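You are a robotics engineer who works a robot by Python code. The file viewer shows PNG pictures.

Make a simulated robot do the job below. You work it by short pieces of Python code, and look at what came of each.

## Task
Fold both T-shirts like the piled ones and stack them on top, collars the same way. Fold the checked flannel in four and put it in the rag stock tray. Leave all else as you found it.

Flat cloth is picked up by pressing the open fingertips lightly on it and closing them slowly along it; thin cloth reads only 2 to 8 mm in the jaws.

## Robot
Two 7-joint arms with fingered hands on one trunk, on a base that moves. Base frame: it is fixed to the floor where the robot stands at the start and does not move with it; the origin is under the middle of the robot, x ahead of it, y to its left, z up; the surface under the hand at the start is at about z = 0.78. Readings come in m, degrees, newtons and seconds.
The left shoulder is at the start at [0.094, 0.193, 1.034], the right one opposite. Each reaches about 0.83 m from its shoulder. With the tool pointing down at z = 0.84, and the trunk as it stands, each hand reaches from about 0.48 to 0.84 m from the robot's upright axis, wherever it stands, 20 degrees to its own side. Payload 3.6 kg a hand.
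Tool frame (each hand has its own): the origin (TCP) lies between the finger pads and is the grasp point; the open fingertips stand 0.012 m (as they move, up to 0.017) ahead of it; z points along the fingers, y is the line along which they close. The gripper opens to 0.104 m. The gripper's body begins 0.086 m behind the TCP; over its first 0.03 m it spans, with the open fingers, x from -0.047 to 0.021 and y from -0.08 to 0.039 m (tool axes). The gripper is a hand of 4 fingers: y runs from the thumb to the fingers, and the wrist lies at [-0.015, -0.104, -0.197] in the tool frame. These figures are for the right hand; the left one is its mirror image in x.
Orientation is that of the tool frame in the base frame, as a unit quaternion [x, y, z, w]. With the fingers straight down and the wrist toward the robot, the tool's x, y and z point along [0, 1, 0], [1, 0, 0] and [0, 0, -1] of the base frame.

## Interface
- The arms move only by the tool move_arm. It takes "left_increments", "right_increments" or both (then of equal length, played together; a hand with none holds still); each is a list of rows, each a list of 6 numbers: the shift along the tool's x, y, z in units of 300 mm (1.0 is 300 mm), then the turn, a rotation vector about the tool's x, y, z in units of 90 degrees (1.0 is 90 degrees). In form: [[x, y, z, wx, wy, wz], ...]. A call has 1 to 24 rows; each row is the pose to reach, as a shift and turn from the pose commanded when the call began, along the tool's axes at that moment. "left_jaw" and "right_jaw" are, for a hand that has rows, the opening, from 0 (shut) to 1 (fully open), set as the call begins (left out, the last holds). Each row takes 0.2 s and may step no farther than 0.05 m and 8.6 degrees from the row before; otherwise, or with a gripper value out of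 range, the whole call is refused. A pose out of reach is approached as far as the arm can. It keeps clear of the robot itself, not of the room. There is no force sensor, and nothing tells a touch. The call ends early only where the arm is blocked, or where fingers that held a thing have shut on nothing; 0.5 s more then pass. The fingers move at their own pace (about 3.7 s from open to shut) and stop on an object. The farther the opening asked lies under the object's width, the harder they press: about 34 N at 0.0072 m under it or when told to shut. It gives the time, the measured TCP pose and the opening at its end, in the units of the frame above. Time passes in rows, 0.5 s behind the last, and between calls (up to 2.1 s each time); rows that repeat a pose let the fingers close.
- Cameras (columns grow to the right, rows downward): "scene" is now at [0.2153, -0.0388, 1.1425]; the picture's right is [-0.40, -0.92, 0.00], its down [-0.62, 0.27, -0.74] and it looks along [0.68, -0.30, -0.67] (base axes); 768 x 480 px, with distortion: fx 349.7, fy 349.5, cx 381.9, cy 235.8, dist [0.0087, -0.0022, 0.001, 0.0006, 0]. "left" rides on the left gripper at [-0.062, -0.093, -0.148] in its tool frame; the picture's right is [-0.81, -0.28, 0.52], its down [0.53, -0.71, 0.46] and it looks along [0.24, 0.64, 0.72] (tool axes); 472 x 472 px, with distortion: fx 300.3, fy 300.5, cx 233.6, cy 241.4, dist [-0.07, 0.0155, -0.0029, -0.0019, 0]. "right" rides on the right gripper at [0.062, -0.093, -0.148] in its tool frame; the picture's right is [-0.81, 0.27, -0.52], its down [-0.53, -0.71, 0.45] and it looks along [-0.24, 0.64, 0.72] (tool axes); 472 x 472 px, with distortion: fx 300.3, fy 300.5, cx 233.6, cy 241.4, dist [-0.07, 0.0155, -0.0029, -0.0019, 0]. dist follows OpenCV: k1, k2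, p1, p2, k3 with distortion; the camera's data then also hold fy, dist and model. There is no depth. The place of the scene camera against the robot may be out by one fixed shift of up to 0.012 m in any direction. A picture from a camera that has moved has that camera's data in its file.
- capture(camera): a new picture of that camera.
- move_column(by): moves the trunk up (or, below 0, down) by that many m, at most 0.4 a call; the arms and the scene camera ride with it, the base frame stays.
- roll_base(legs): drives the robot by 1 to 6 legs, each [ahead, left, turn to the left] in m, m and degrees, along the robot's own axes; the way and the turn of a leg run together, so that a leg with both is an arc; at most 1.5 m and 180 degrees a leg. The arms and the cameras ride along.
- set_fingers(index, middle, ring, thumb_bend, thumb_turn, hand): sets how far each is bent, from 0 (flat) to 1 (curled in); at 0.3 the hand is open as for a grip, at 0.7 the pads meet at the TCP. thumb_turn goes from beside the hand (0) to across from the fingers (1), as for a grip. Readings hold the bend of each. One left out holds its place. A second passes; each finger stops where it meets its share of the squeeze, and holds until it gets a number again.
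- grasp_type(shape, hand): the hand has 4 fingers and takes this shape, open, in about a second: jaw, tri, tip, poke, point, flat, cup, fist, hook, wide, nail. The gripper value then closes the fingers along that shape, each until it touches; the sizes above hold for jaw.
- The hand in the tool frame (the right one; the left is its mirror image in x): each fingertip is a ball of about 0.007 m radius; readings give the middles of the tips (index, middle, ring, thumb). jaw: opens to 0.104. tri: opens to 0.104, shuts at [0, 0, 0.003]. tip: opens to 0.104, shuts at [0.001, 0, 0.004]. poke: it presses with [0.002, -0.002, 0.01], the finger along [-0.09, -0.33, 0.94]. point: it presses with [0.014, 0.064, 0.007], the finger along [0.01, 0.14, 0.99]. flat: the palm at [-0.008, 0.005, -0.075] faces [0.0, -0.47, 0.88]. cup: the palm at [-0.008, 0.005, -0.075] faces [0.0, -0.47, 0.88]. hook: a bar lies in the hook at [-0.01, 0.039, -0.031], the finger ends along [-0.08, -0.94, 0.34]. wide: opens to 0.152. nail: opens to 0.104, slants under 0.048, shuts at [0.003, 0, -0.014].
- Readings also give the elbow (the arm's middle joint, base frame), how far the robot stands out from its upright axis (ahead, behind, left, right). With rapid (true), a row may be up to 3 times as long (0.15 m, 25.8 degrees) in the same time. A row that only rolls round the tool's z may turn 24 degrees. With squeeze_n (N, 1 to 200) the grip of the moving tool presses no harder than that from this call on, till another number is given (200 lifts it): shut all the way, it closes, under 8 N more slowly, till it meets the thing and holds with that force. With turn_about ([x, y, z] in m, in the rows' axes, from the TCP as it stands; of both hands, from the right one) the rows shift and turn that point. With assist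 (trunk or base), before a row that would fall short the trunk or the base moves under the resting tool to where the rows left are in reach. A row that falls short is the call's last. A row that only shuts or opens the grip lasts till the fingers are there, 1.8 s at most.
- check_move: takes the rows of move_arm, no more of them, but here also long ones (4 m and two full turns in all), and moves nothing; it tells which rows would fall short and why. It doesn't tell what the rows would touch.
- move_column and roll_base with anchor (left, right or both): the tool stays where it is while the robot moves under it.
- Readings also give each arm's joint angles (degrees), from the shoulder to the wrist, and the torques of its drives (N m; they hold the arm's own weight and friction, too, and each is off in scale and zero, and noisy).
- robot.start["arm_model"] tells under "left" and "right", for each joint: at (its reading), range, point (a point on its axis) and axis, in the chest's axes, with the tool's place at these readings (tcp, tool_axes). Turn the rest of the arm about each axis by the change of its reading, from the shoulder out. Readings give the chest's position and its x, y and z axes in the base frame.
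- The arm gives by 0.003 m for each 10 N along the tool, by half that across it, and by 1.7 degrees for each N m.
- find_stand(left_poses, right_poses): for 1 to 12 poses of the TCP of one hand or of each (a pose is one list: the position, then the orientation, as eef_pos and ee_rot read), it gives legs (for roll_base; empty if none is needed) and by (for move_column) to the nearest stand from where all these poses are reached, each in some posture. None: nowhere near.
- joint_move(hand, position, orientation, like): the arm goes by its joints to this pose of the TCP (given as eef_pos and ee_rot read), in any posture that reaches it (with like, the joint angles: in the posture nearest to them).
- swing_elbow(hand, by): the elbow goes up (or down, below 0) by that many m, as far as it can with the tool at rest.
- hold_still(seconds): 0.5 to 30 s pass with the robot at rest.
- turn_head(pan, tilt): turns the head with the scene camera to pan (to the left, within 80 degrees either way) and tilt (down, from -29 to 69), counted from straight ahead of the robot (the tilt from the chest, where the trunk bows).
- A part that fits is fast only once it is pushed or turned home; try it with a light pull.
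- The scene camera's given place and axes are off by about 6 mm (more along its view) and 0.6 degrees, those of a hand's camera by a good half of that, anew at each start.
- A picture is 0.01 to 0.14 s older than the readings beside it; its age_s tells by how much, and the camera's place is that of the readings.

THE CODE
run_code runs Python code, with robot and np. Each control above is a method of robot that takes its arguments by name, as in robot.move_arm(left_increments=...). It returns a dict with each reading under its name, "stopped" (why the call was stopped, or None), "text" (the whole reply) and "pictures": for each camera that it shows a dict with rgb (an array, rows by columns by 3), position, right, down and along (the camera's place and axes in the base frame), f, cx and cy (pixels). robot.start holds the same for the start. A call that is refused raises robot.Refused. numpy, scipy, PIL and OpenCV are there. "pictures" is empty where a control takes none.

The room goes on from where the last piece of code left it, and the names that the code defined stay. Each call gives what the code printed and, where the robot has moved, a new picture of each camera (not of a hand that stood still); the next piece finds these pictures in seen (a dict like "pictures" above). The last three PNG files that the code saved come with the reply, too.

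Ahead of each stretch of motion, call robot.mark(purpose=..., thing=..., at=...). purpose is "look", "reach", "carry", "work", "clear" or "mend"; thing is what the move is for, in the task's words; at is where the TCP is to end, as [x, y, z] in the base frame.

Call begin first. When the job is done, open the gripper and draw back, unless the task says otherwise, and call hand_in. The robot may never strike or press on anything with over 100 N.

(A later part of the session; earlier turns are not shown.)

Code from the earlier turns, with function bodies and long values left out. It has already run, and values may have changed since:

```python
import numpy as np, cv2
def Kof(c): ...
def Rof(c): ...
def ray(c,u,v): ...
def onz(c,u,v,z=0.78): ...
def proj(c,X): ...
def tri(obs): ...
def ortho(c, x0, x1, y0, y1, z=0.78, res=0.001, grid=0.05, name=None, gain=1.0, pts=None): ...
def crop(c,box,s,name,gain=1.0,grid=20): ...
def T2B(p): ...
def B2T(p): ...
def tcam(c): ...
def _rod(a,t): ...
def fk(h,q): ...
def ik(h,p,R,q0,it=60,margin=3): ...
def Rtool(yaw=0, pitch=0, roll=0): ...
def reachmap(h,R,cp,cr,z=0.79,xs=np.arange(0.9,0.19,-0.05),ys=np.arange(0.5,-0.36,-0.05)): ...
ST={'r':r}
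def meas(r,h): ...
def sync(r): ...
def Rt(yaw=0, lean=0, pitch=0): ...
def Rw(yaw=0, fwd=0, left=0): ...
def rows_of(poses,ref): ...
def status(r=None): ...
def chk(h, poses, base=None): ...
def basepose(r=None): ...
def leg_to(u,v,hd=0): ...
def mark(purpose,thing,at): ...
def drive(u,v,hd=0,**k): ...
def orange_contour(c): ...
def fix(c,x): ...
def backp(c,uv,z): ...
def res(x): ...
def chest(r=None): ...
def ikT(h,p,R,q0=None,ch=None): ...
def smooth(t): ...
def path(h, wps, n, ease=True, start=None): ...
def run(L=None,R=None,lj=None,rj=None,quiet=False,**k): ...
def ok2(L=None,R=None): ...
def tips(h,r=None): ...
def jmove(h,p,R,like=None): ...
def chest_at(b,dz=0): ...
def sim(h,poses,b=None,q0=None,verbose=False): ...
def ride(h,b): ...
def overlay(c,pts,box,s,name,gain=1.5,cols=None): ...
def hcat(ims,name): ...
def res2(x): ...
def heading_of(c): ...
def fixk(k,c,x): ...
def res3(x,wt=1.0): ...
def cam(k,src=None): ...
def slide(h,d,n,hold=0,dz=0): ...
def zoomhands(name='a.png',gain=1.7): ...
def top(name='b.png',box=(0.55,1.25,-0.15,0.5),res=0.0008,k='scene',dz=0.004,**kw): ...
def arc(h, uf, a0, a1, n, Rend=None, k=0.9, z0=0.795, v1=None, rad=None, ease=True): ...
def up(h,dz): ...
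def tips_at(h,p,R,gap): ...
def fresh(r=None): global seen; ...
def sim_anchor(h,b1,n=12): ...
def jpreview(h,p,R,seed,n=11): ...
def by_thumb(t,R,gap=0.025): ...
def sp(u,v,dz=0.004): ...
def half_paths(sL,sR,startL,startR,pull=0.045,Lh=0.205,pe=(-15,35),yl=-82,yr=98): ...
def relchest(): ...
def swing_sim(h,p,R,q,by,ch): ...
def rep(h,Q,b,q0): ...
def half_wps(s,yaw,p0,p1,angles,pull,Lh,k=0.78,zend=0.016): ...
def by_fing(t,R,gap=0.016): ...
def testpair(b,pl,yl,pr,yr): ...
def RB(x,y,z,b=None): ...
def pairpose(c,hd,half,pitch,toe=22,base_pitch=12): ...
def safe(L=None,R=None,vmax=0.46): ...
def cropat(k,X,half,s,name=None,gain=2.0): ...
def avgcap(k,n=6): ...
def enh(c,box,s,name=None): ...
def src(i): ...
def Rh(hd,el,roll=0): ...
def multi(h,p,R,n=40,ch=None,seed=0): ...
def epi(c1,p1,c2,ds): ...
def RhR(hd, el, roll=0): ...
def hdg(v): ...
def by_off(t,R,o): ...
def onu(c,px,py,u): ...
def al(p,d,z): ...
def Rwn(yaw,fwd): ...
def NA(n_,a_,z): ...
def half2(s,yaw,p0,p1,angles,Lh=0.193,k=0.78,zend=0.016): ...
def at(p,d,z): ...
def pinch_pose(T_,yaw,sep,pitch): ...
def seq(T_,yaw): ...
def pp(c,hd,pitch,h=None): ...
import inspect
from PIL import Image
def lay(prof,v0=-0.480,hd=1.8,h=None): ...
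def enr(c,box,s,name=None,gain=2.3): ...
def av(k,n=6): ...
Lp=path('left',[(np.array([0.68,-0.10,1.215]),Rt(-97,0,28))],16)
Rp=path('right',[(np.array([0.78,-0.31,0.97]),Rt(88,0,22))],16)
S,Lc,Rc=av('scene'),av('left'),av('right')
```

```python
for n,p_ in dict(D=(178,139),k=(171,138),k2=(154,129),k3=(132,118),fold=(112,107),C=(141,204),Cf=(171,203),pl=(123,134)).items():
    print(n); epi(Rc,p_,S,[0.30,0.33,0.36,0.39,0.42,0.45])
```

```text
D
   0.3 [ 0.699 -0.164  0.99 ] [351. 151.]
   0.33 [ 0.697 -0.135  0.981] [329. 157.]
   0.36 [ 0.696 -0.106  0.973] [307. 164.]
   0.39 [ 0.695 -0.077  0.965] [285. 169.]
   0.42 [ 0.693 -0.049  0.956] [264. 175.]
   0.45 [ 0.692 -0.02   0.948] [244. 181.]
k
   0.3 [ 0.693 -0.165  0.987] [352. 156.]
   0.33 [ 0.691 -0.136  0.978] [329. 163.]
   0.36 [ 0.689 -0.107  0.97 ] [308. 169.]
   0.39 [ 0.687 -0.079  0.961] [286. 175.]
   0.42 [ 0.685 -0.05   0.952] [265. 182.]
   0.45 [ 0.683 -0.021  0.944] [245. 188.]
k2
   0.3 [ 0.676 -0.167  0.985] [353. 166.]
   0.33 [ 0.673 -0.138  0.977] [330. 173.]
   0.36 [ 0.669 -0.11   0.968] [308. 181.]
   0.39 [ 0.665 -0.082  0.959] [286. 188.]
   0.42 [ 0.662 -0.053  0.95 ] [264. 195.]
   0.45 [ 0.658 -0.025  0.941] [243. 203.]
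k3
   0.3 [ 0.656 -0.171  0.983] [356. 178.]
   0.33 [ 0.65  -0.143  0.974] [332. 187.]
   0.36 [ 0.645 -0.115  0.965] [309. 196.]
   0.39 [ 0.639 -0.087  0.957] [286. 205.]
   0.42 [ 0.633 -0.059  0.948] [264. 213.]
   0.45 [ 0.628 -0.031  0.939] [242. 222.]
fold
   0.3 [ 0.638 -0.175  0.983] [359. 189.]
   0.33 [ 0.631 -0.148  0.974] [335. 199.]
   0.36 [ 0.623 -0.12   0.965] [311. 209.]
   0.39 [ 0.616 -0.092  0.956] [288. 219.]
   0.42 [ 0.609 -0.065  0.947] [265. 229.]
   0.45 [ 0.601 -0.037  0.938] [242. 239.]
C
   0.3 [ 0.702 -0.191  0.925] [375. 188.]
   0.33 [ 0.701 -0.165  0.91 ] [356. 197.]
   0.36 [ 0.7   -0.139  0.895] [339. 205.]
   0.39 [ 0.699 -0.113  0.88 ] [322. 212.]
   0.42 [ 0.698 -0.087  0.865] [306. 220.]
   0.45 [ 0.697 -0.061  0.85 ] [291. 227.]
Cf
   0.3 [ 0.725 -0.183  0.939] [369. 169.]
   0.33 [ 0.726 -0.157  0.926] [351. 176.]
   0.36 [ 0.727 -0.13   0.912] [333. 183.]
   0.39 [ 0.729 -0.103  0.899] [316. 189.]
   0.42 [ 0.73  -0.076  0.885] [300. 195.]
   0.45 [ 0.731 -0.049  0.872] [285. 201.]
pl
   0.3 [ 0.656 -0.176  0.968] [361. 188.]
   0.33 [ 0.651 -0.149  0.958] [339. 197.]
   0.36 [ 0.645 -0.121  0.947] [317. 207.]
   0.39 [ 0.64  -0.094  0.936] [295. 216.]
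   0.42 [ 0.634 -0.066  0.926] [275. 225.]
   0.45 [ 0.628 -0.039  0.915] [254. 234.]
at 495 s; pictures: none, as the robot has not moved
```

```python
for n,p_ in dict(C=(141,204),Cf=(171,203)).items():
    print(n); epi(Rc,p_,S,[0.45,0.48,0.51,0.54])
for n,p_ in dict(sC=(247,233),sC2=(284,230),sfold=(323,167),stri=(316.5,203.5),sk=(304,206),sk2=(287,218)).items():
    print(n); epi(S,p_,Rc,[0.40,0.43,0.46,0.49,0.52,0.55])
Image.fromarray(np.hstack([np.clip(Rc['rgb']*1.8,0,255).astype(np.uint8),np.clip(Lc['rgb']*1.8,0,255).astype(np.uint8)])).save('a.png')
print(ST['r']['head pan, tilt'],S['along'],S['right'])
```

```text
C
   0.45 [ 0.697 -0.061  0.85 ] [291. 227.]
   0.48 [ 0.695 -0.035  0.836] [276. 233.]
   0.51 [ 0.694 -0.009  0.821] [262. 240.]
   0.54 [0.693 0.017 0.806] [249. 246.]
Cf
   0.45 [ 0.731 -0.049  0.872] [285. 201.]
   0.48 [ 0.733 -0.023  0.858] [270. 206.]
   0.51 [0.734 0.004 0.845] [256. 212.]
   0.54 [0.735 0.031 0.832] [242. 217.]
sC
   0.4 [ 0.583 -0.058  0.971] [103.  75.]
   0.43 [ 0.601 -0.047  0.95 ] [113.  99.]
   0.46 [ 0.619 -0.036  0.928] [121. 121.]
   0.49 [ 0.636 -0.025  0.907] [129. 140.]
   0.52 [ 0.654 -0.014  0.886] [136. 158.]
   0.55 [ 0.672 -0.003  0.864] [142. 174.]
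sC2
   0.4 [ 0.593 -0.094  0.964] [96. 88.]
   0.43 [ 0.612 -0.086  0.942] [106. 114.]
   0.46 [ 0.63  -0.077  0.92 ] [115. 138.]
   0.49 [ 0.649 -0.069  0.898] [123. 159.]
   0.52 [ 0.668 -0.061  0.876] [131. 179.]
   0.55 [ 0.686 -0.053  0.854] [138. 196.]
sfold
   0.4 [ 0.648 -0.137  1.006] [147.  87.]
   0.43 [ 0.671 -0.132  0.988] [160. 118.]
   0.46 [ 0.694 -0.126  0.969] [171. 145.]
   0.49 [ 0.717 -0.121  0.95 ] [181. 170.]
   0.52 [ 0.74  -0.116  0.931] [190. 192.]
   0.55 [ 0.763 -0.111  0.913] [199. 212.]
stri
   0.4 [ 0.62  -0.128  0.978] [111.  95.]
   0.43 [ 0.641 -0.123  0.957] [123. 124.]
   0.46 [ 0.662 -0.117  0.936] [133. 150.]
   0.49 [ 0.682 -0.111  0.915] [142. 174.]
   0.52 [ 0.703 -0.106  0.894] [151. 195.]
   0.55 [ 0.724 -0.1    0.873] [159. 215.]
sk
   0.4 [ 0.616 -0.115  0.978] [113.  91.]
   0.43 [ 0.637 -0.108  0.957] [124. 119.]
   0.46 [ 0.657 -0.102  0.936] [134. 145.]
   0.49 [ 0.677 -0.095  0.915] [143. 167.]
   0.52 [ 0.698 -0.088  0.894] [151. 188.]
   0.55 [ 0.718 -0.082  0.873] [158. 207.]
sk2
   0.4 [ 0.603 -0.097  0.972] [106.  87.]
   0.43 [ 0.623 -0.089  0.951] [117. 114.]
   0.46 [ 0.642 -0.081  0.929] [126. 138.]
   0.49 [ 0.662 -0.073  0.908] [135. 160.]
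   0.52 [ 0.681 -0.065  0.887] [142. 179.]
   0.55 [ 0.701 -0.057  0.865] [149. 197.]
[0.1, 50.0] [ 0.6353  0.0065 -0.7723] [ 0.0026 -1.     -0.0064]
at 495 s; pictures: a.png
```

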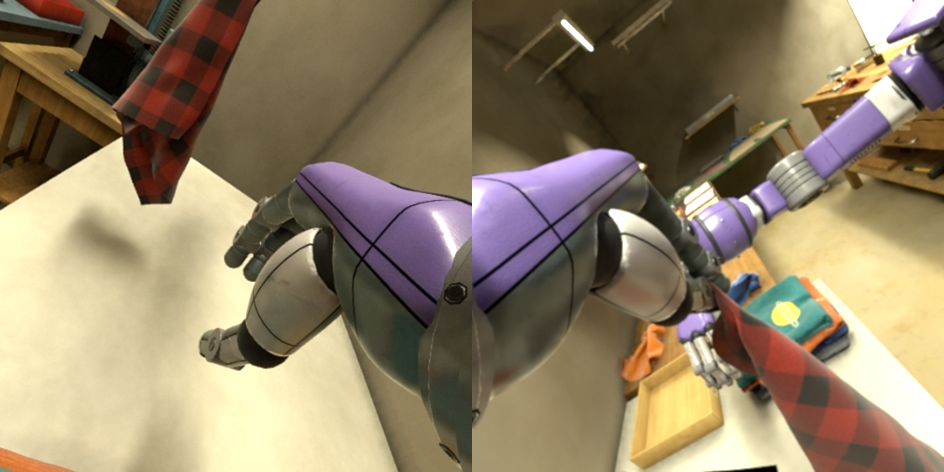

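```python
b=(0.27,-0.09,0)
st=ride('left',b); print(st[0], ride('right',b)[0])
W0=[(np.array([0.92,0.10,1.19]),Rt(-82,0,26))]
W1=[(np.array([0.915,0.095,1.15]),Rt(-82,0,26)),(np.array([0.84,0.012,1.06]),Rt(-82,0,22)),(np.array([0.765,-0.065,0.975]),Rt(-80,0,18)),(np.array([0.725,-0.06,0.925]),Rt(-70,0,14)),(np.array([0.715,0.0,0.89]),Rt(-55,0,10))]
Q0=path('left',W0,10,start=st); Q1=path('left',W1,22,start=Q0[-1])
q=rep('left',Q0,b,ST['r']['left_joint angles']); q=rep('left',Q1,b,q)
Rp=path('right',[(np.array([0.88,-0.28,0.97]),Rt(70,0,15))],10,start=ride('right',b)); rep('right',Rp,b,ST['r']['right_joint angles'])
```

```text
[0.7999 0.018  1.215 ] [ 0.8999 -0.192   0.97  ]
l err 0.014 elbow maxv [0.62 0.24 1.16] minz [0.62 0.24 1.16] q4 11..62 q6 -105..-99 q2 19..30 end [ 129.   23.  -38.   20.  104. -102.  -69.]
l err 0.011 elbow maxv [0.47 0.34 0.99] minz [0.51 0.31 0.98] q4 11..127 q6 -102..-60 q2 20..53 end [ 63.  53. -40. 128.  64. -60.   1.]
r err 0.000 elbow maxv [ 0.62 -0.41  1.08] minz [ 0.6  -0.46  1.07] q4 50..72 q6 -80..-69 q2 28..46 end [ 97.  47. -54.  73. 110. -70. -54.]
at 495 s; pictures: none, as the robot has not moved
```

```python
b=(0.29,-0.09,0)
mark('work','checked flannel, spread it',[0.715,0.0,0.89])
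drive(*b)
Lp=path('left',[(np.array([0.89,0.08,1.19]),Rt(-86,0,26)),(np.array([0.905,0.09,1.145]),Rt(-84,0,26))],12)
Rp=path('right',[(np.array([0.88,-0.28,0.97]),Rt(72,0,15))],12)
rep('left',Lp,None,None)
if safe(Lp,Rp): run(Lp,Rp)
S,Lc,Rc=av('scene'),av('left'),av('right')
enr(Rc,(60,0,300,240),4,'a.png',gain=2.4); enr(S,(170,0,370,240),4,'b.png',gain=2.0)
```

```text
t 496.7 stopped None base [ 0.2861 -0.0926] 0.3 chest z 1.1613
left [0.8196 0.0162 1.2145] err [0. 0. 0.] ang 0.0 gap 0.0 elbow [0.64 0.24 1.15] q [115.0, 30.4, -35.3, 64.4, 120.8, -99.0, -46.5]
right [ 0.9187 -0.1938  0.9697] err [0. 0. 0.] ang 0.0 gap 0.0444 elbow [ 0.64 -0.41  1.08] q [102.2, 27.1, -53.6, 47.4, 116.1, -82.0, -74.3]
l err 0.000 elbow maxv [0.64 0.25 1.16] minz [0.64 0.24 1.16] q4 41..62 q6 -102..-98 q2 29..30 end [116.  31. -39.  43. 112. -98. -62.]
t 499.6 stopped None base [ 0.2863 -0.0924] 0.3 chest z 1.1613
left [0.9046 0.0897 1.1452] err [-0.0004 -0.0003  0.0002] ang 0.3 gap 0.0 elbow [0.64 0.24 1.16] q [115.5, 30.3, -37.1, 42.5, 110.1, -99.0, -62.4]
right [ 0.8801 -0.2807  0.9698] err [ 0.0001 -0.0007 -0.0002] ang 0.2 gap 0.0444 elbow [ 0.57 -0.5   1.07] q [94.7, 48.2, -51.9, 76.5, 109.9, -71.1, -53.6]
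at 501 s; pictures: scene, right, left, a.png, b.png
```

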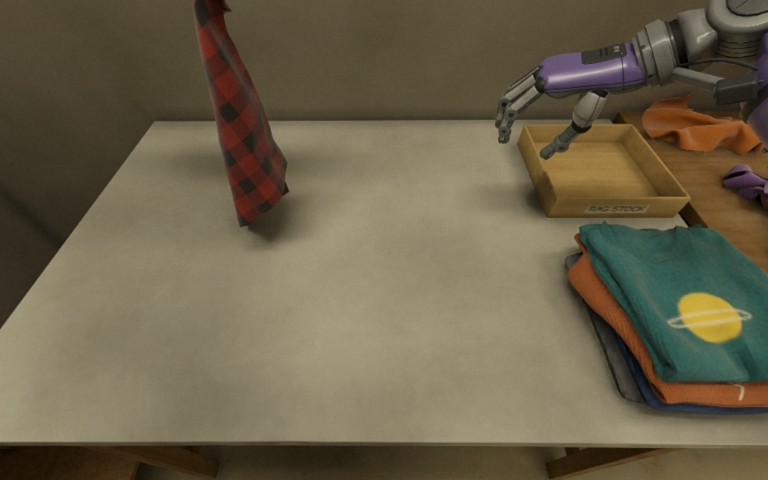

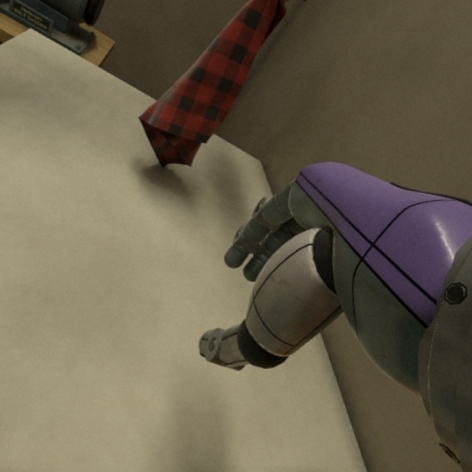

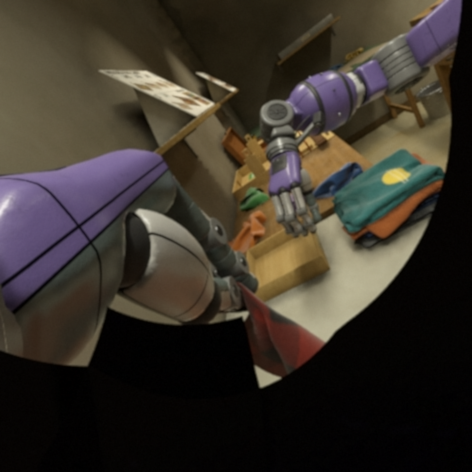

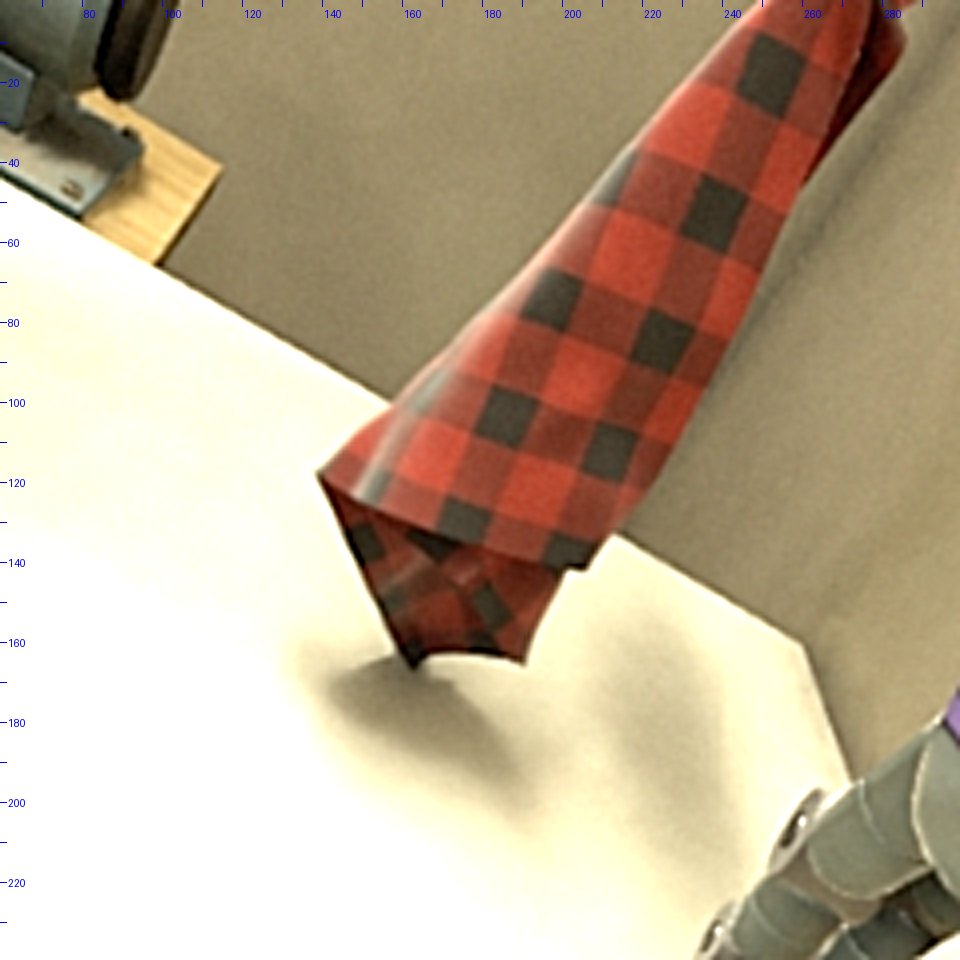

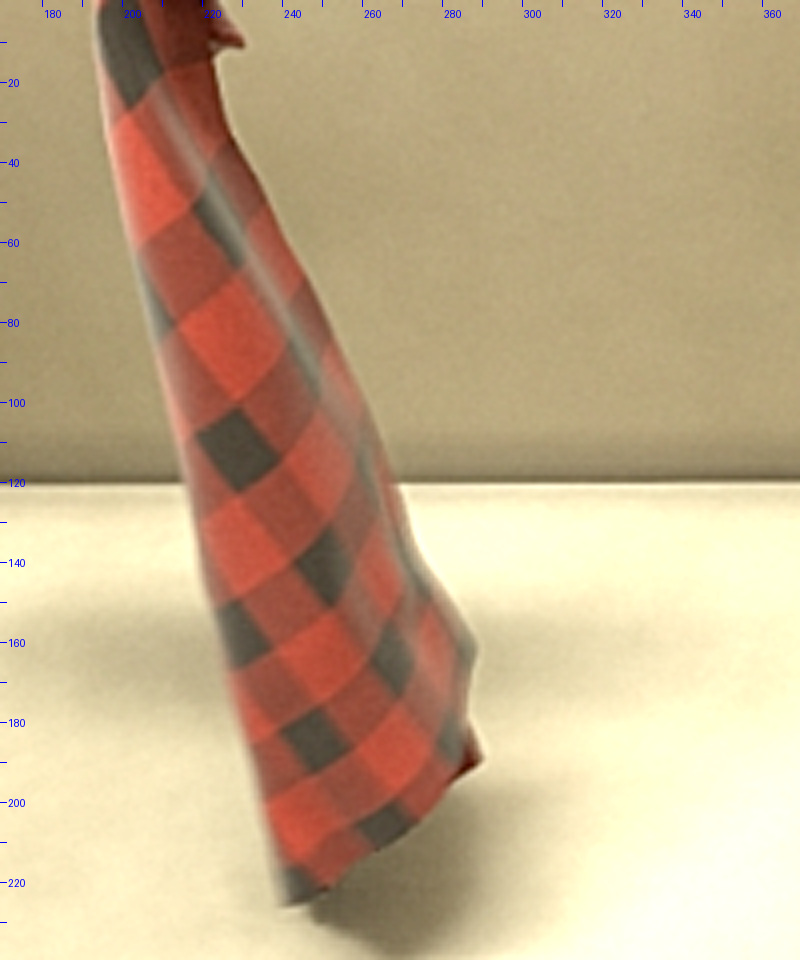

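```python
for n,(a,b_) in dict(k=((289,161),(205,141)),k2=((285,171),(194,140)),k3=((283,184),(178,135)),k4=((278,195),(168,132.5)),k5=((272,204),(155,126)),k6=((262,213),(147,122)),k7=((250,222),(138,117))).items():
    print(n,tri([(S,*a),(Rc,*b_)]))
print(onz(Rc,162.5,167,0.782))
```

```text
k (array([0.9197, 0.0593, 0.9115]), [0.0012, 0.0012])
k2 (array([0.9061, 0.0651, 0.9021]), [0.0006, 0.0006])
k3 (array([0.881 , 0.0646, 0.8971]), [0.0, 0.0])
k4 (array([0.8669, 0.0717, 0.8889]), [0.0009, 0.0009])
k5 (array([0.847 , 0.0768, 0.8873]), [0.0008, 0.0008])
k6 (array([0.8355, 0.091 , 0.8804]), [0.0007, 0.0007])
k7 (array([0.8223, 0.107 , 0.8742]), [0.0015, 0.0015])
[0.9068 0.1551 0.782 ]
at 501 s; pictures: none, as the robot has not moved
```

```python
W1=[(np.array([0.81,0.022,1.055]),Rt(-84,0,22)),(np.array([0.735,-0.025,0.965]),Rt(-82,0,18)),(np.array([0.71,-0.015,0.925]),Rt(-76,0,15))]
Lp=path('left',W1,17)
rep('left',Lp,None,None)
if safe(Lp): run(Lp)
S,Lc,Rc=av('scene'),av('left'),av('right')
enr(Rc,(40,40,280,280),4,'a.png',gain=2.4); enr(S,(190,130,430,340),4,'b.png',gain=2.0)
```

```text
l err 0.000 elbow maxv [0.5  0.34 1.01] minz [0.51 0.34 1.01] q4 47..123 q6 -97..-59 q2 31..54 end [ 68.  54. -41. 124.  89. -59. -25.]
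t 504.8 stopped None base [ 0.2863 -0.0924] 0.3 chest z 1.1612
left [ 0.7091 -0.0153  0.9253] err [-0.0009 -0.0003  0.0003] ang 0.2 gap 0.0 elbow [0.5  0.35 1.02] q [70.0, 55.6, -43.2, 123.9, 90.0, -57.8, -25.0]
right [ 0.8801 -0.2803  0.9705] err [ 0.0001 -0.0003  0.0005] ang 0.2 gap 0.0444 elbow [ 0.57 -0.5   1.08] q [95.8, 48.6, -53.7, 76.5, 111.1, -70.4, -53.9]
at 505 s; pictures: scene, left, a.png, b.png
```

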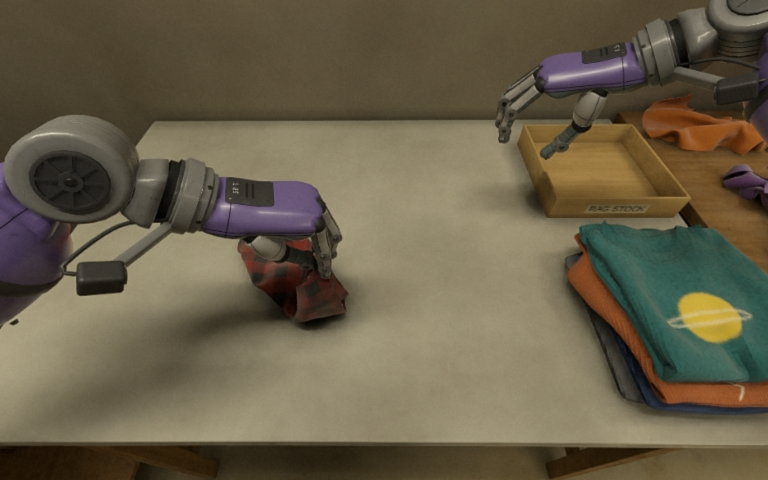

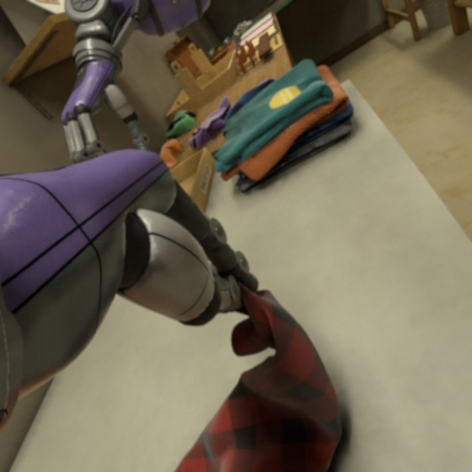

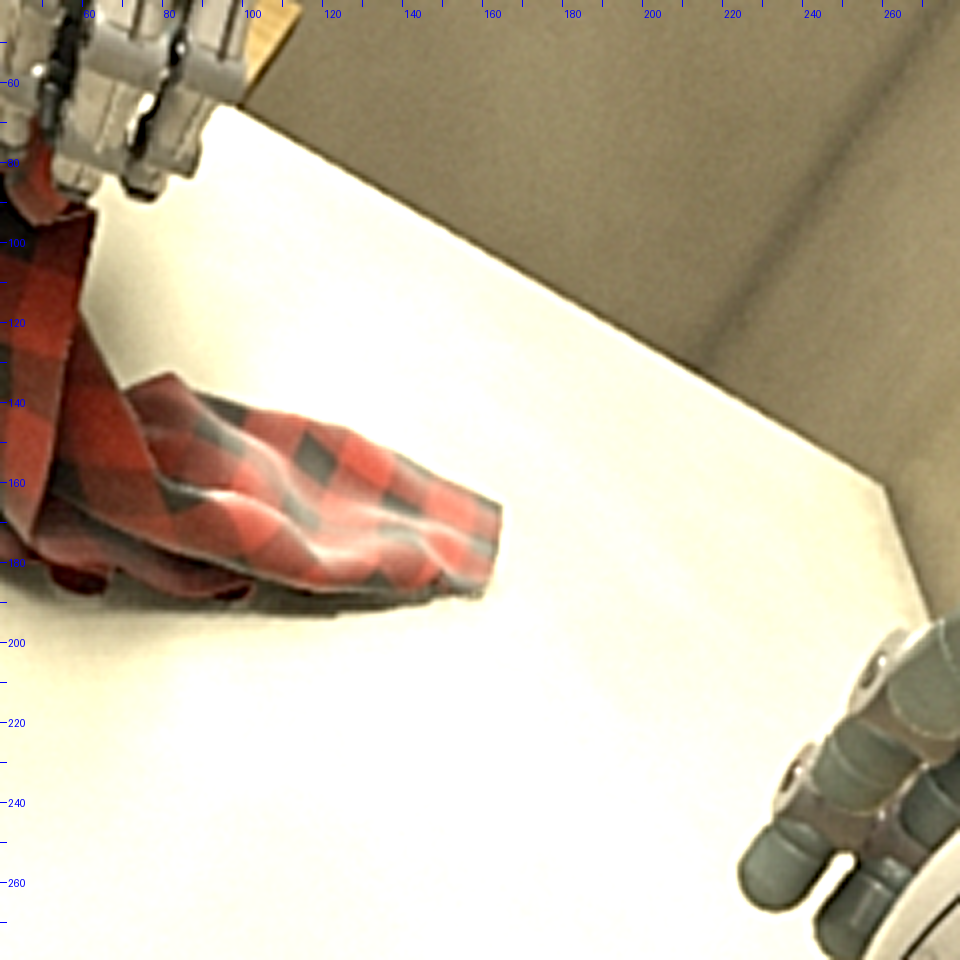

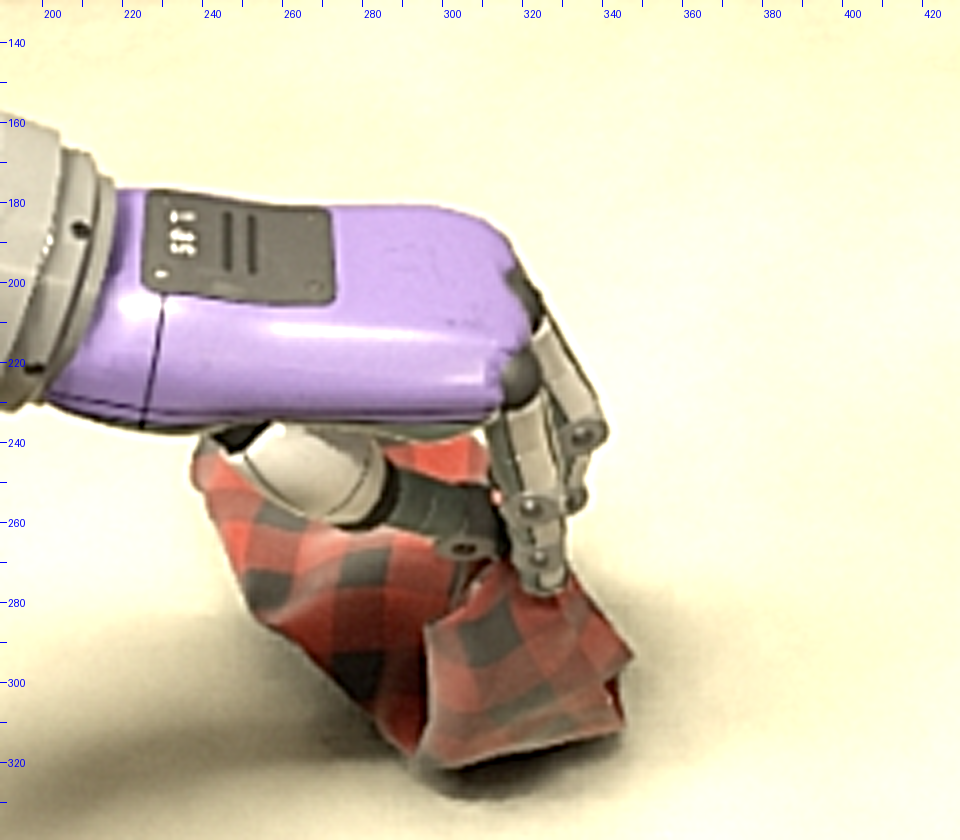

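```python
enr(Rc,(0,60,180,220),6,'a.png',gain=2.4)
hcat([ortho(c,0.65,1.0,-0.12,0.22,z=0.79,res=0.0006,gain=1.9) for c in (S,Lc,Rc)],'b.png')
```

```text
at 505 s; pictures: a.png, b.png
```

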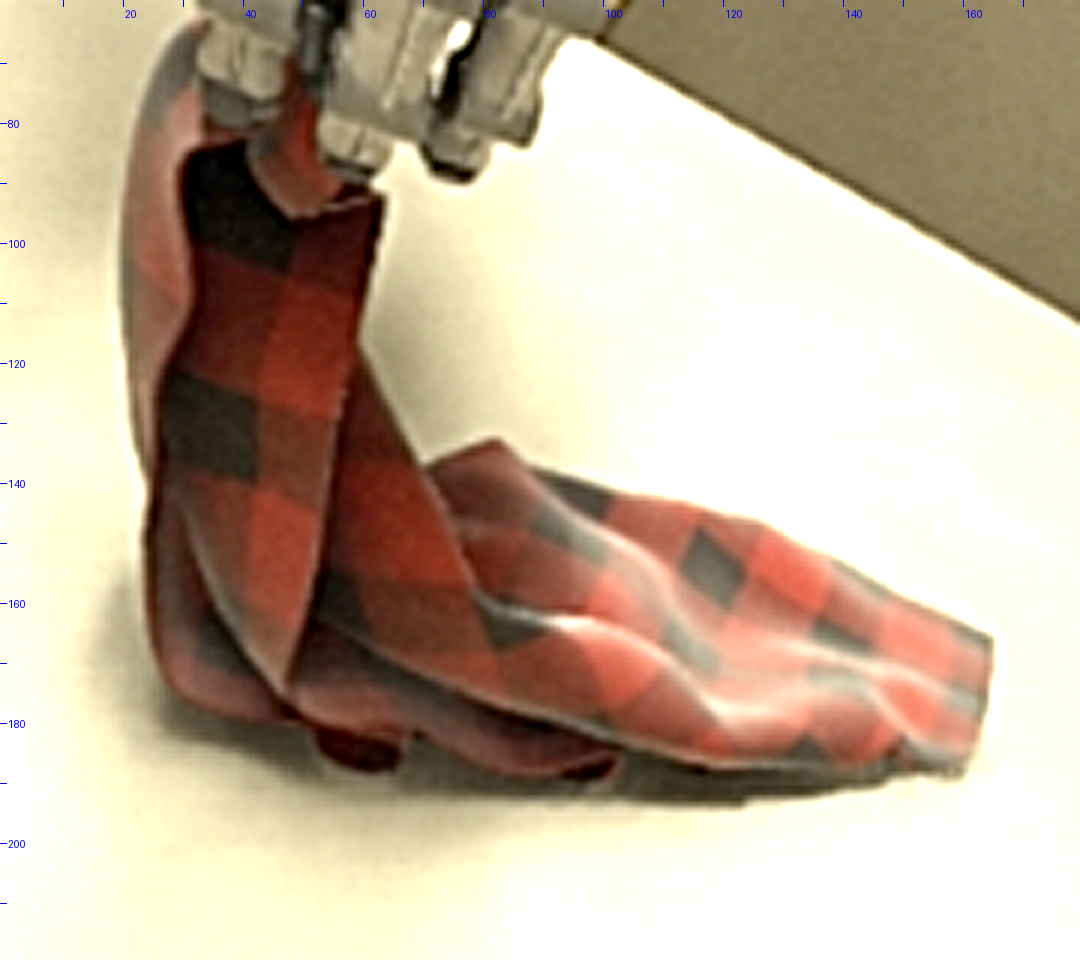

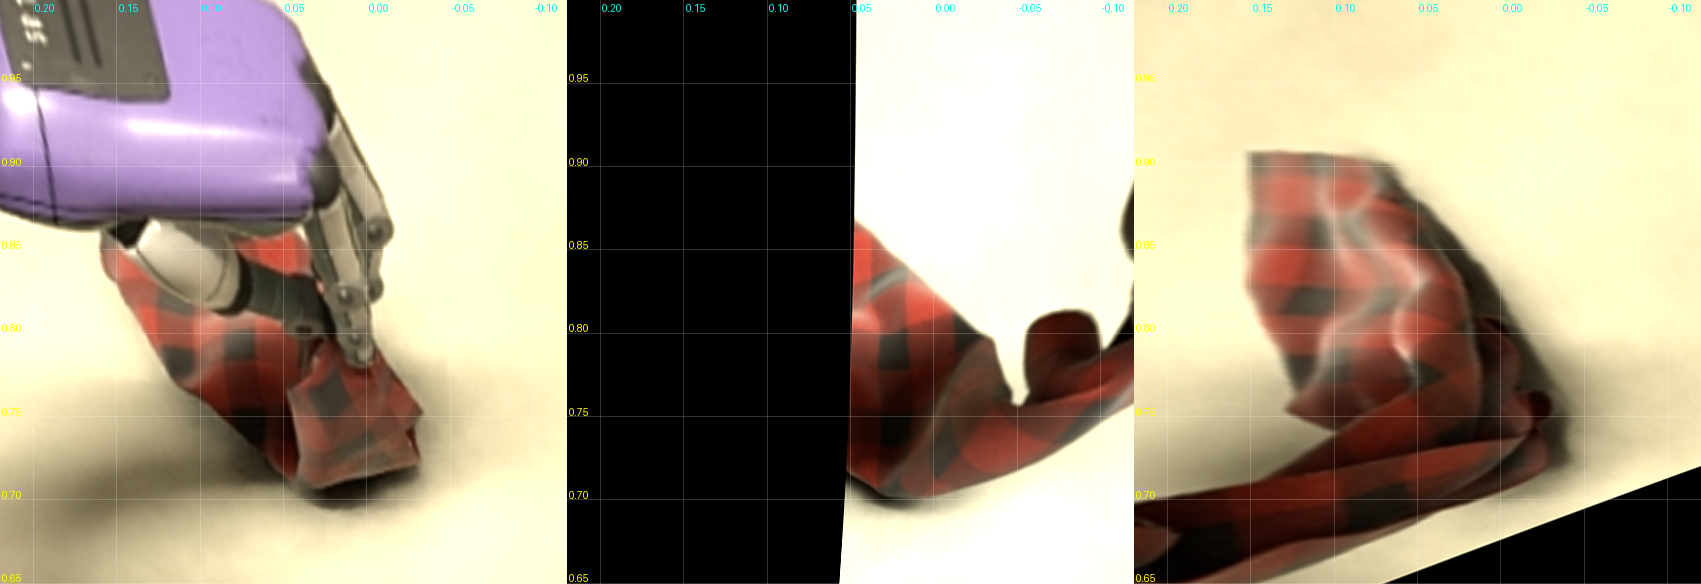

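```python
Lp=path('left',[(np.array([0.705,0.085,0.905]),Rt(-68,0,14))],10)
Rp=path('right',[(np.array([0.82,-0.10,0.88]),Rt(72,0,10))],10)
rep('left',Lp,None,None); rep('right',Rp,None,None)
mark('reach','checked flannel, second corner',Rp[-1][0])
if safe(Lp,Rp): run(Lp,Rp)
S,Lc,Rc=av('scene'),av('left'),av('right')
enr(Rc,(20,60,280,280),4,'a.png',gain=2.4); enr(S,(190,160,390,340),5,'b.png',gain=2.0)
```

```text
l err 0.000 elbow maxv [0.43 0.4  1.07] minz [0.5  0.35 1.02] q4 123..124 q6 -57..-47 q2 56..74 end [ 57.  74. -36. 123. 103. -47. -38.]
r err 0.000 elbow maxv [ 0.6  -0.45  1.04] minz [ 0.6  -0.45  1.04] q4 78..96 q6 -68..-52 q2 37..48 end [ 91.  37. -68.  96.  85. -52. -23.]
t 507.4 stopped None base [ 0.2863 -0.0924] 0.3 chest z 1.1603
left [0.7051 0.0845 0.9054] err [ 0.0001 -0.0005  0.0004] ang 0.2 gap 0.0 elbow [0.43 0.4  1.07] q [56.3, 74.2, -35.0, 123.3, 102.5, -47.6, -37.8]
right [ 0.8194 -0.1002  0.8799] err [-0.0006 -0.0002 -0.0001] ang 0.3 gap 0.0444 elbow [ 0.6  -0.45  1.03] q [90.2, 37.0, -66.5, 96.8, 84.4, -52.6, -23.2]
at 507 s; pictures: scene, right, left, a.png, b.png
```

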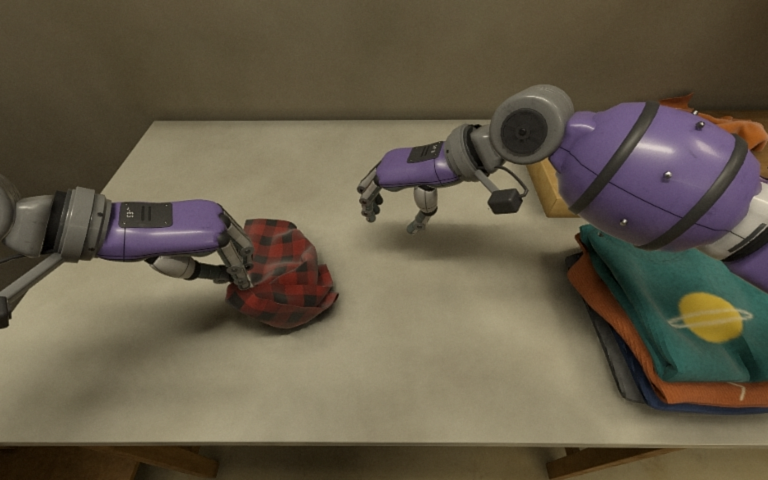

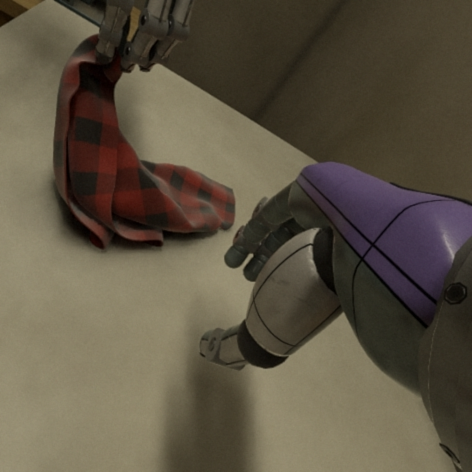

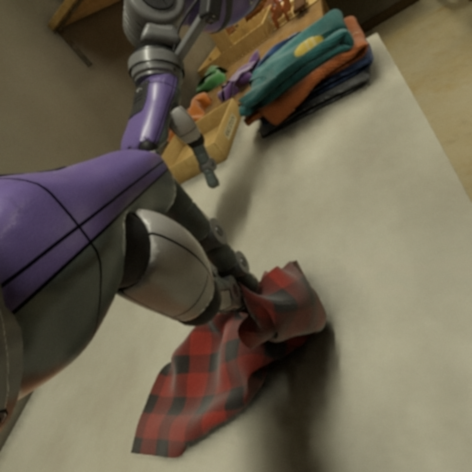

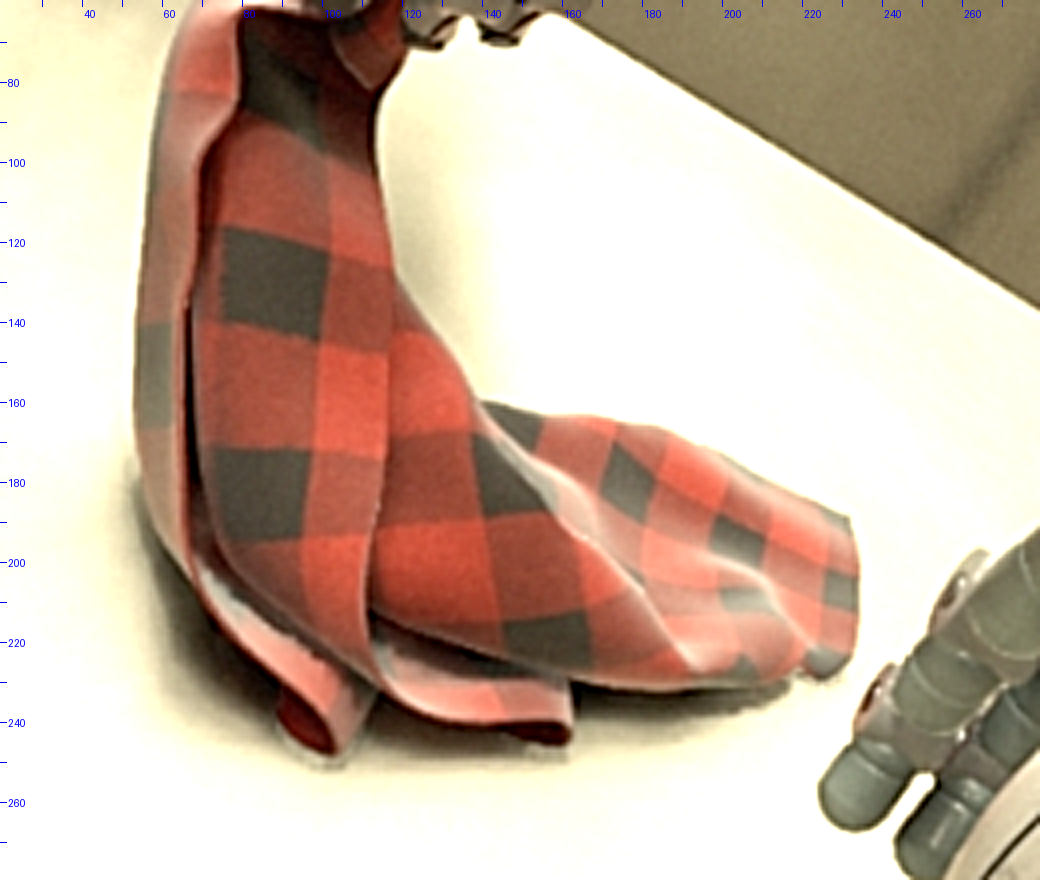

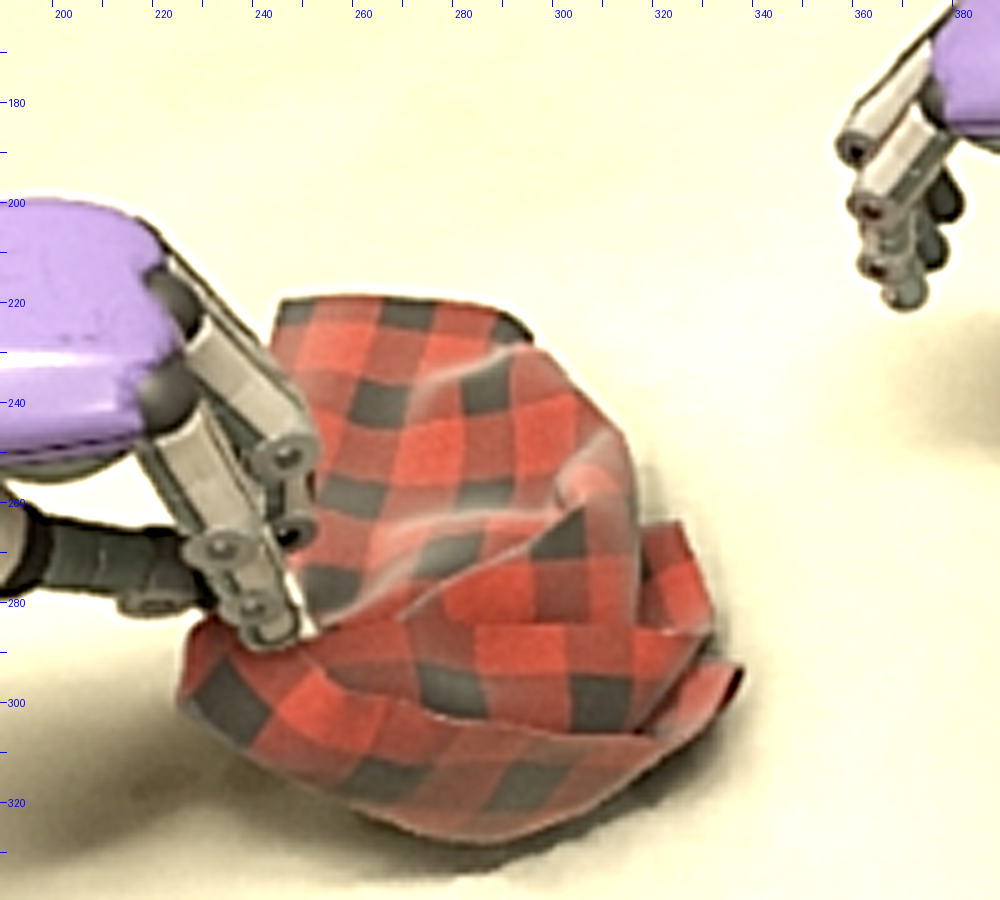

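```python
print('loop2',tri([(S,338,294),(Rc,102,248)]),tri([(S,334,302),(Rc,88,235)]),'loop1',tri([(S,326,264),(Rc,160.5,240)]),tri([(S,332,285),(Rc,115,233)]))
print('C',tri([(S,246,219.5),(Rc,232,189)]))
for p,yaw,pit in (([0.735,0.18,0.91],-50,14),([0.72,0.17,0.92],-35,14),([0.72,0.17,0.92],-35,28),([0.72,0.17,0.92],-55,30)):
    rep('left',path('left',[(np.array(p),Rt(yaw,0,pit))],10),None,None)
```

```text
loop2 (array([ 0.7534, -0.0184,  0.7856]), [0.0009, 0.0009]) (array([ 0.7382, -0.0137,  0.7901]), [0.0001, 0.0001]) loop1 (array([0.8026, 0.004 , 0.7955]), [0.0005, 0.0005]) (array([ 0.7589, -0.0108,  0.8019]), [0.0013, 0.0013])
C (array([0.9121, 0.1635, 0.7819]), [0.0001, 0.0001])
l err 0.000 elbow maxv [0.39 0.41 1.14] minz [0.42 0.4  1.07] q4 117..122 q6 -46..-33 q2 75..89 end [ 48.  89. -33. 117. 114. -33. -41.]
l err 0.000 elbow maxv [0.38 0.41 1.16] minz [0.42 0.4  1.08] q4 123..130 q6 -46..-20 q2 75..97 end [ 49.  98. -38. 131.  77. -21.   8.]
l err 0.000 elbow maxv [0.39 0.41 1.15] minz [0.42 0.4  1.08] q4 123..130 q6 -44..0 q2 76..99 end [ 74.  99. -73. 130. 138.   0. -61.]
l err 0.000 elbow maxv [0.37 0.41 1.15] minz [0.42 0.4  1.08] q4 115..122 q6 -45..-27 q2 75..93 end [ 99.  94. -92. 116. 161. -29. -92.]
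at 507 s; pictures: none, as the robot has not moved
```

```python
b=(0.27,-0.05,8)
print(ride('left',b)[0],ride('right',b)[0])
mark('work','checked flannel, spread it',ride('left',b)[0])
drive(*b)
S,Lc,Rc=av('scene'),av('left'),av('right')
enr(Rc,(20,100,280,340),4,'a.png',gain=2.4); enr(S,(190,160,420,360),5,'b.png',gain=2.0)
```

```text
[0.6611 0.1819 0.905 ] [0.7999 0.0139 0.88  ]
t 508.6 stopped None base [ 0.2713 -0.0481] 7.5 chest z 1.1603
left [0.6626 0.179  0.9055] err [0. 0. 0.] ang 0.0 gap 0.0 elbow [0.35 0.45 1.07] q [56.3, 74.2, -35.0, 123.3, 102.5, -47.6, -37.7]
right [0.8003 0.0109 0.8798] err [0. 0. 0.] ang 0.0 gap 0.0444 elbow [ 0.63 -0.36  1.03] q [90.2, 37.1, -66.5, 96.8, 84.4, -52.6, -23.2]
at 509 s; pictures: scene, right, left, a.png, b.png
```

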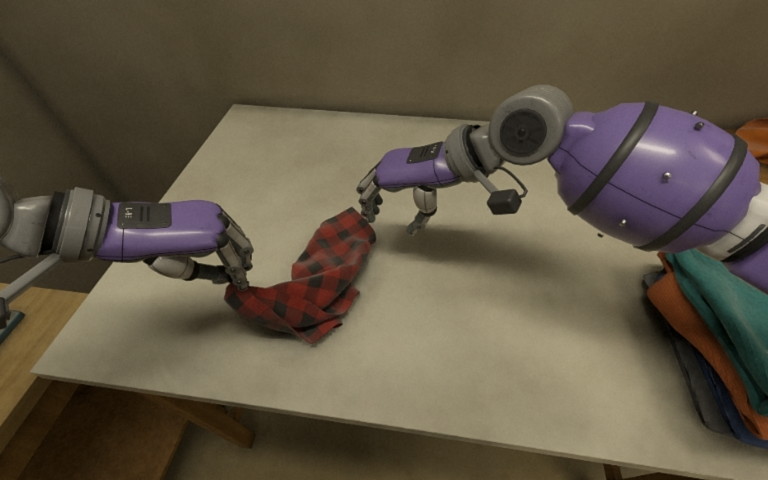

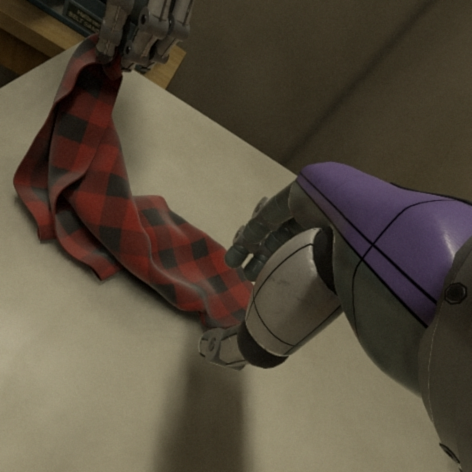

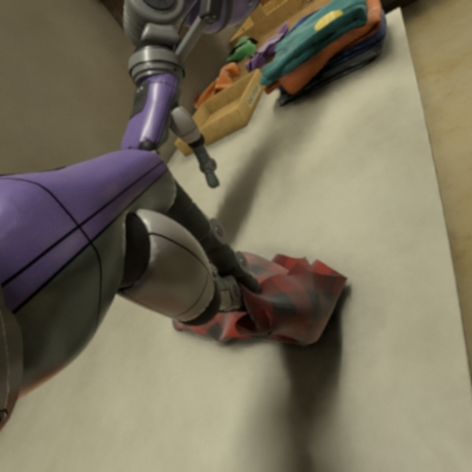

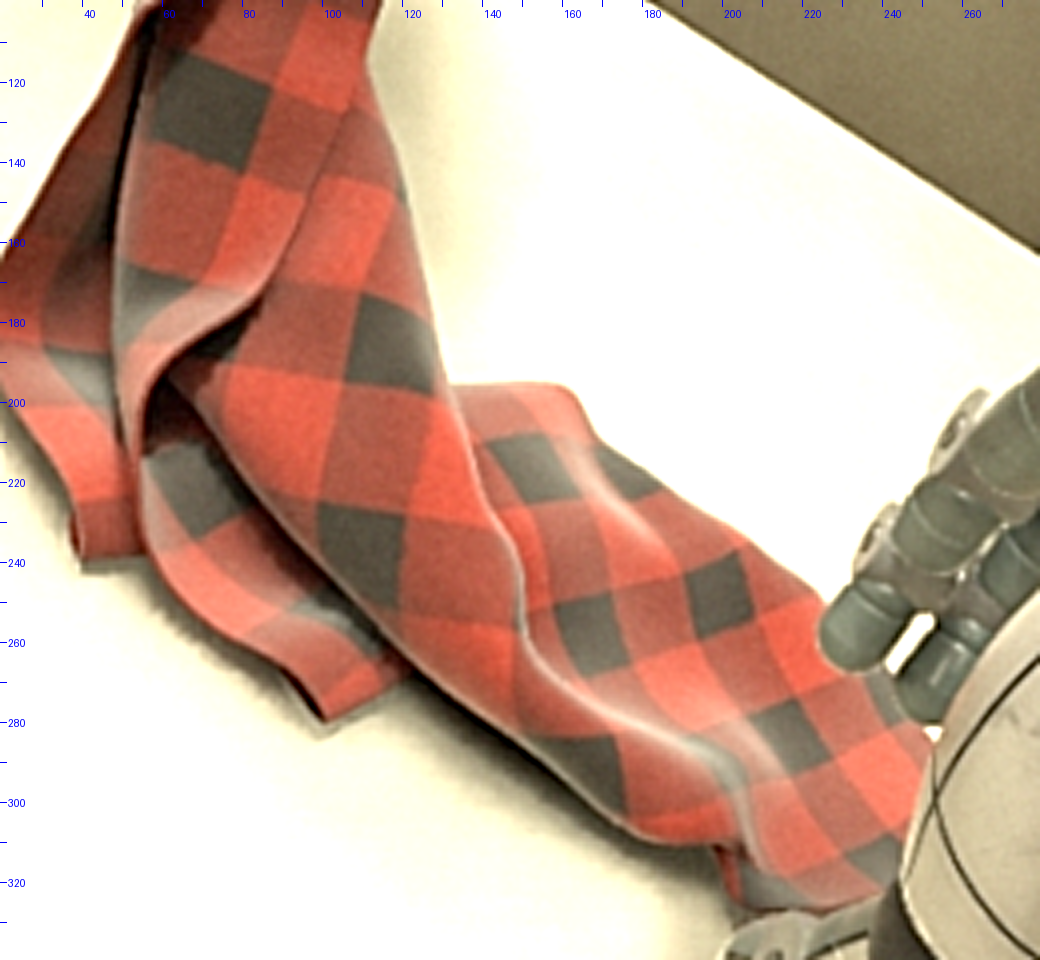

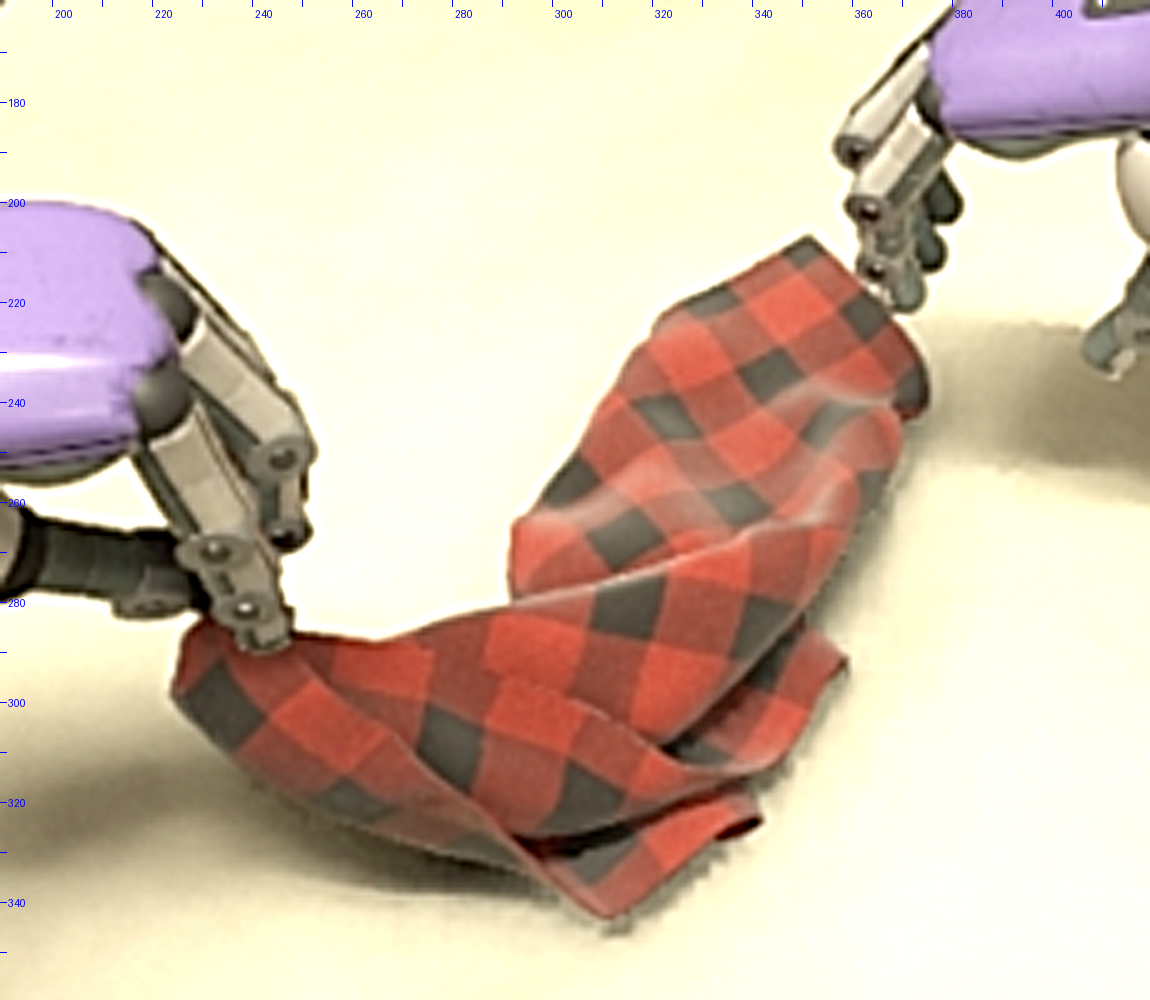

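```python
hcat([ortho(c,0.65,0.90,-0.04,0.18,z=0.788,res=0.0004,gain=1.9,grid=0.02) for c in (S,Lc,Rc)],'b.png')
for n,(a,b_) in dict(end=((359,292),(101,279.5)),endin=((350,285),(122,268)),e1=((350,302),(81,260)),e2=((343,312),(61,243)),e3=((336,315),(56,213)),bodyA=((349,285),(117,262)),bodyB=((324,308),(63,194)),loop2=((342,323),(40,239)),C=((351,206.5),(253,287))).items():
    print(n,tri([(S,*a),(Rc,*b_)]))
```

```text
end (array([0.7334, 0.053 , 0.7835]), [0.0001, 0.0001])
endin (array([0.745 , 0.0701, 0.7841]), [0.0014, 0.0014])
e1 (array([0.713 , 0.0628, 0.7857]), [0.0006, 0.0006])
e2 (array([0.6938, 0.0691, 0.7888]), [0.0009, 0.0009])
e3 (array([0.6803, 0.0759, 0.8092]), [0.0019, 0.0019])
bodyA (array([0.7392, 0.0694, 0.7917]), [0.0002, 0.0002])
bodyB (array([0.6805, 0.0899, 0.8205]), [0.0011, 0.0011])
loop2 (array([0.6784, 0.0678, 0.7849]), [0.0008, 0.0008])
C (array([0.8743, 0.0895, 0.8159]), [0.0057, 0.0057])
at 509 s; pictures: b.png
```

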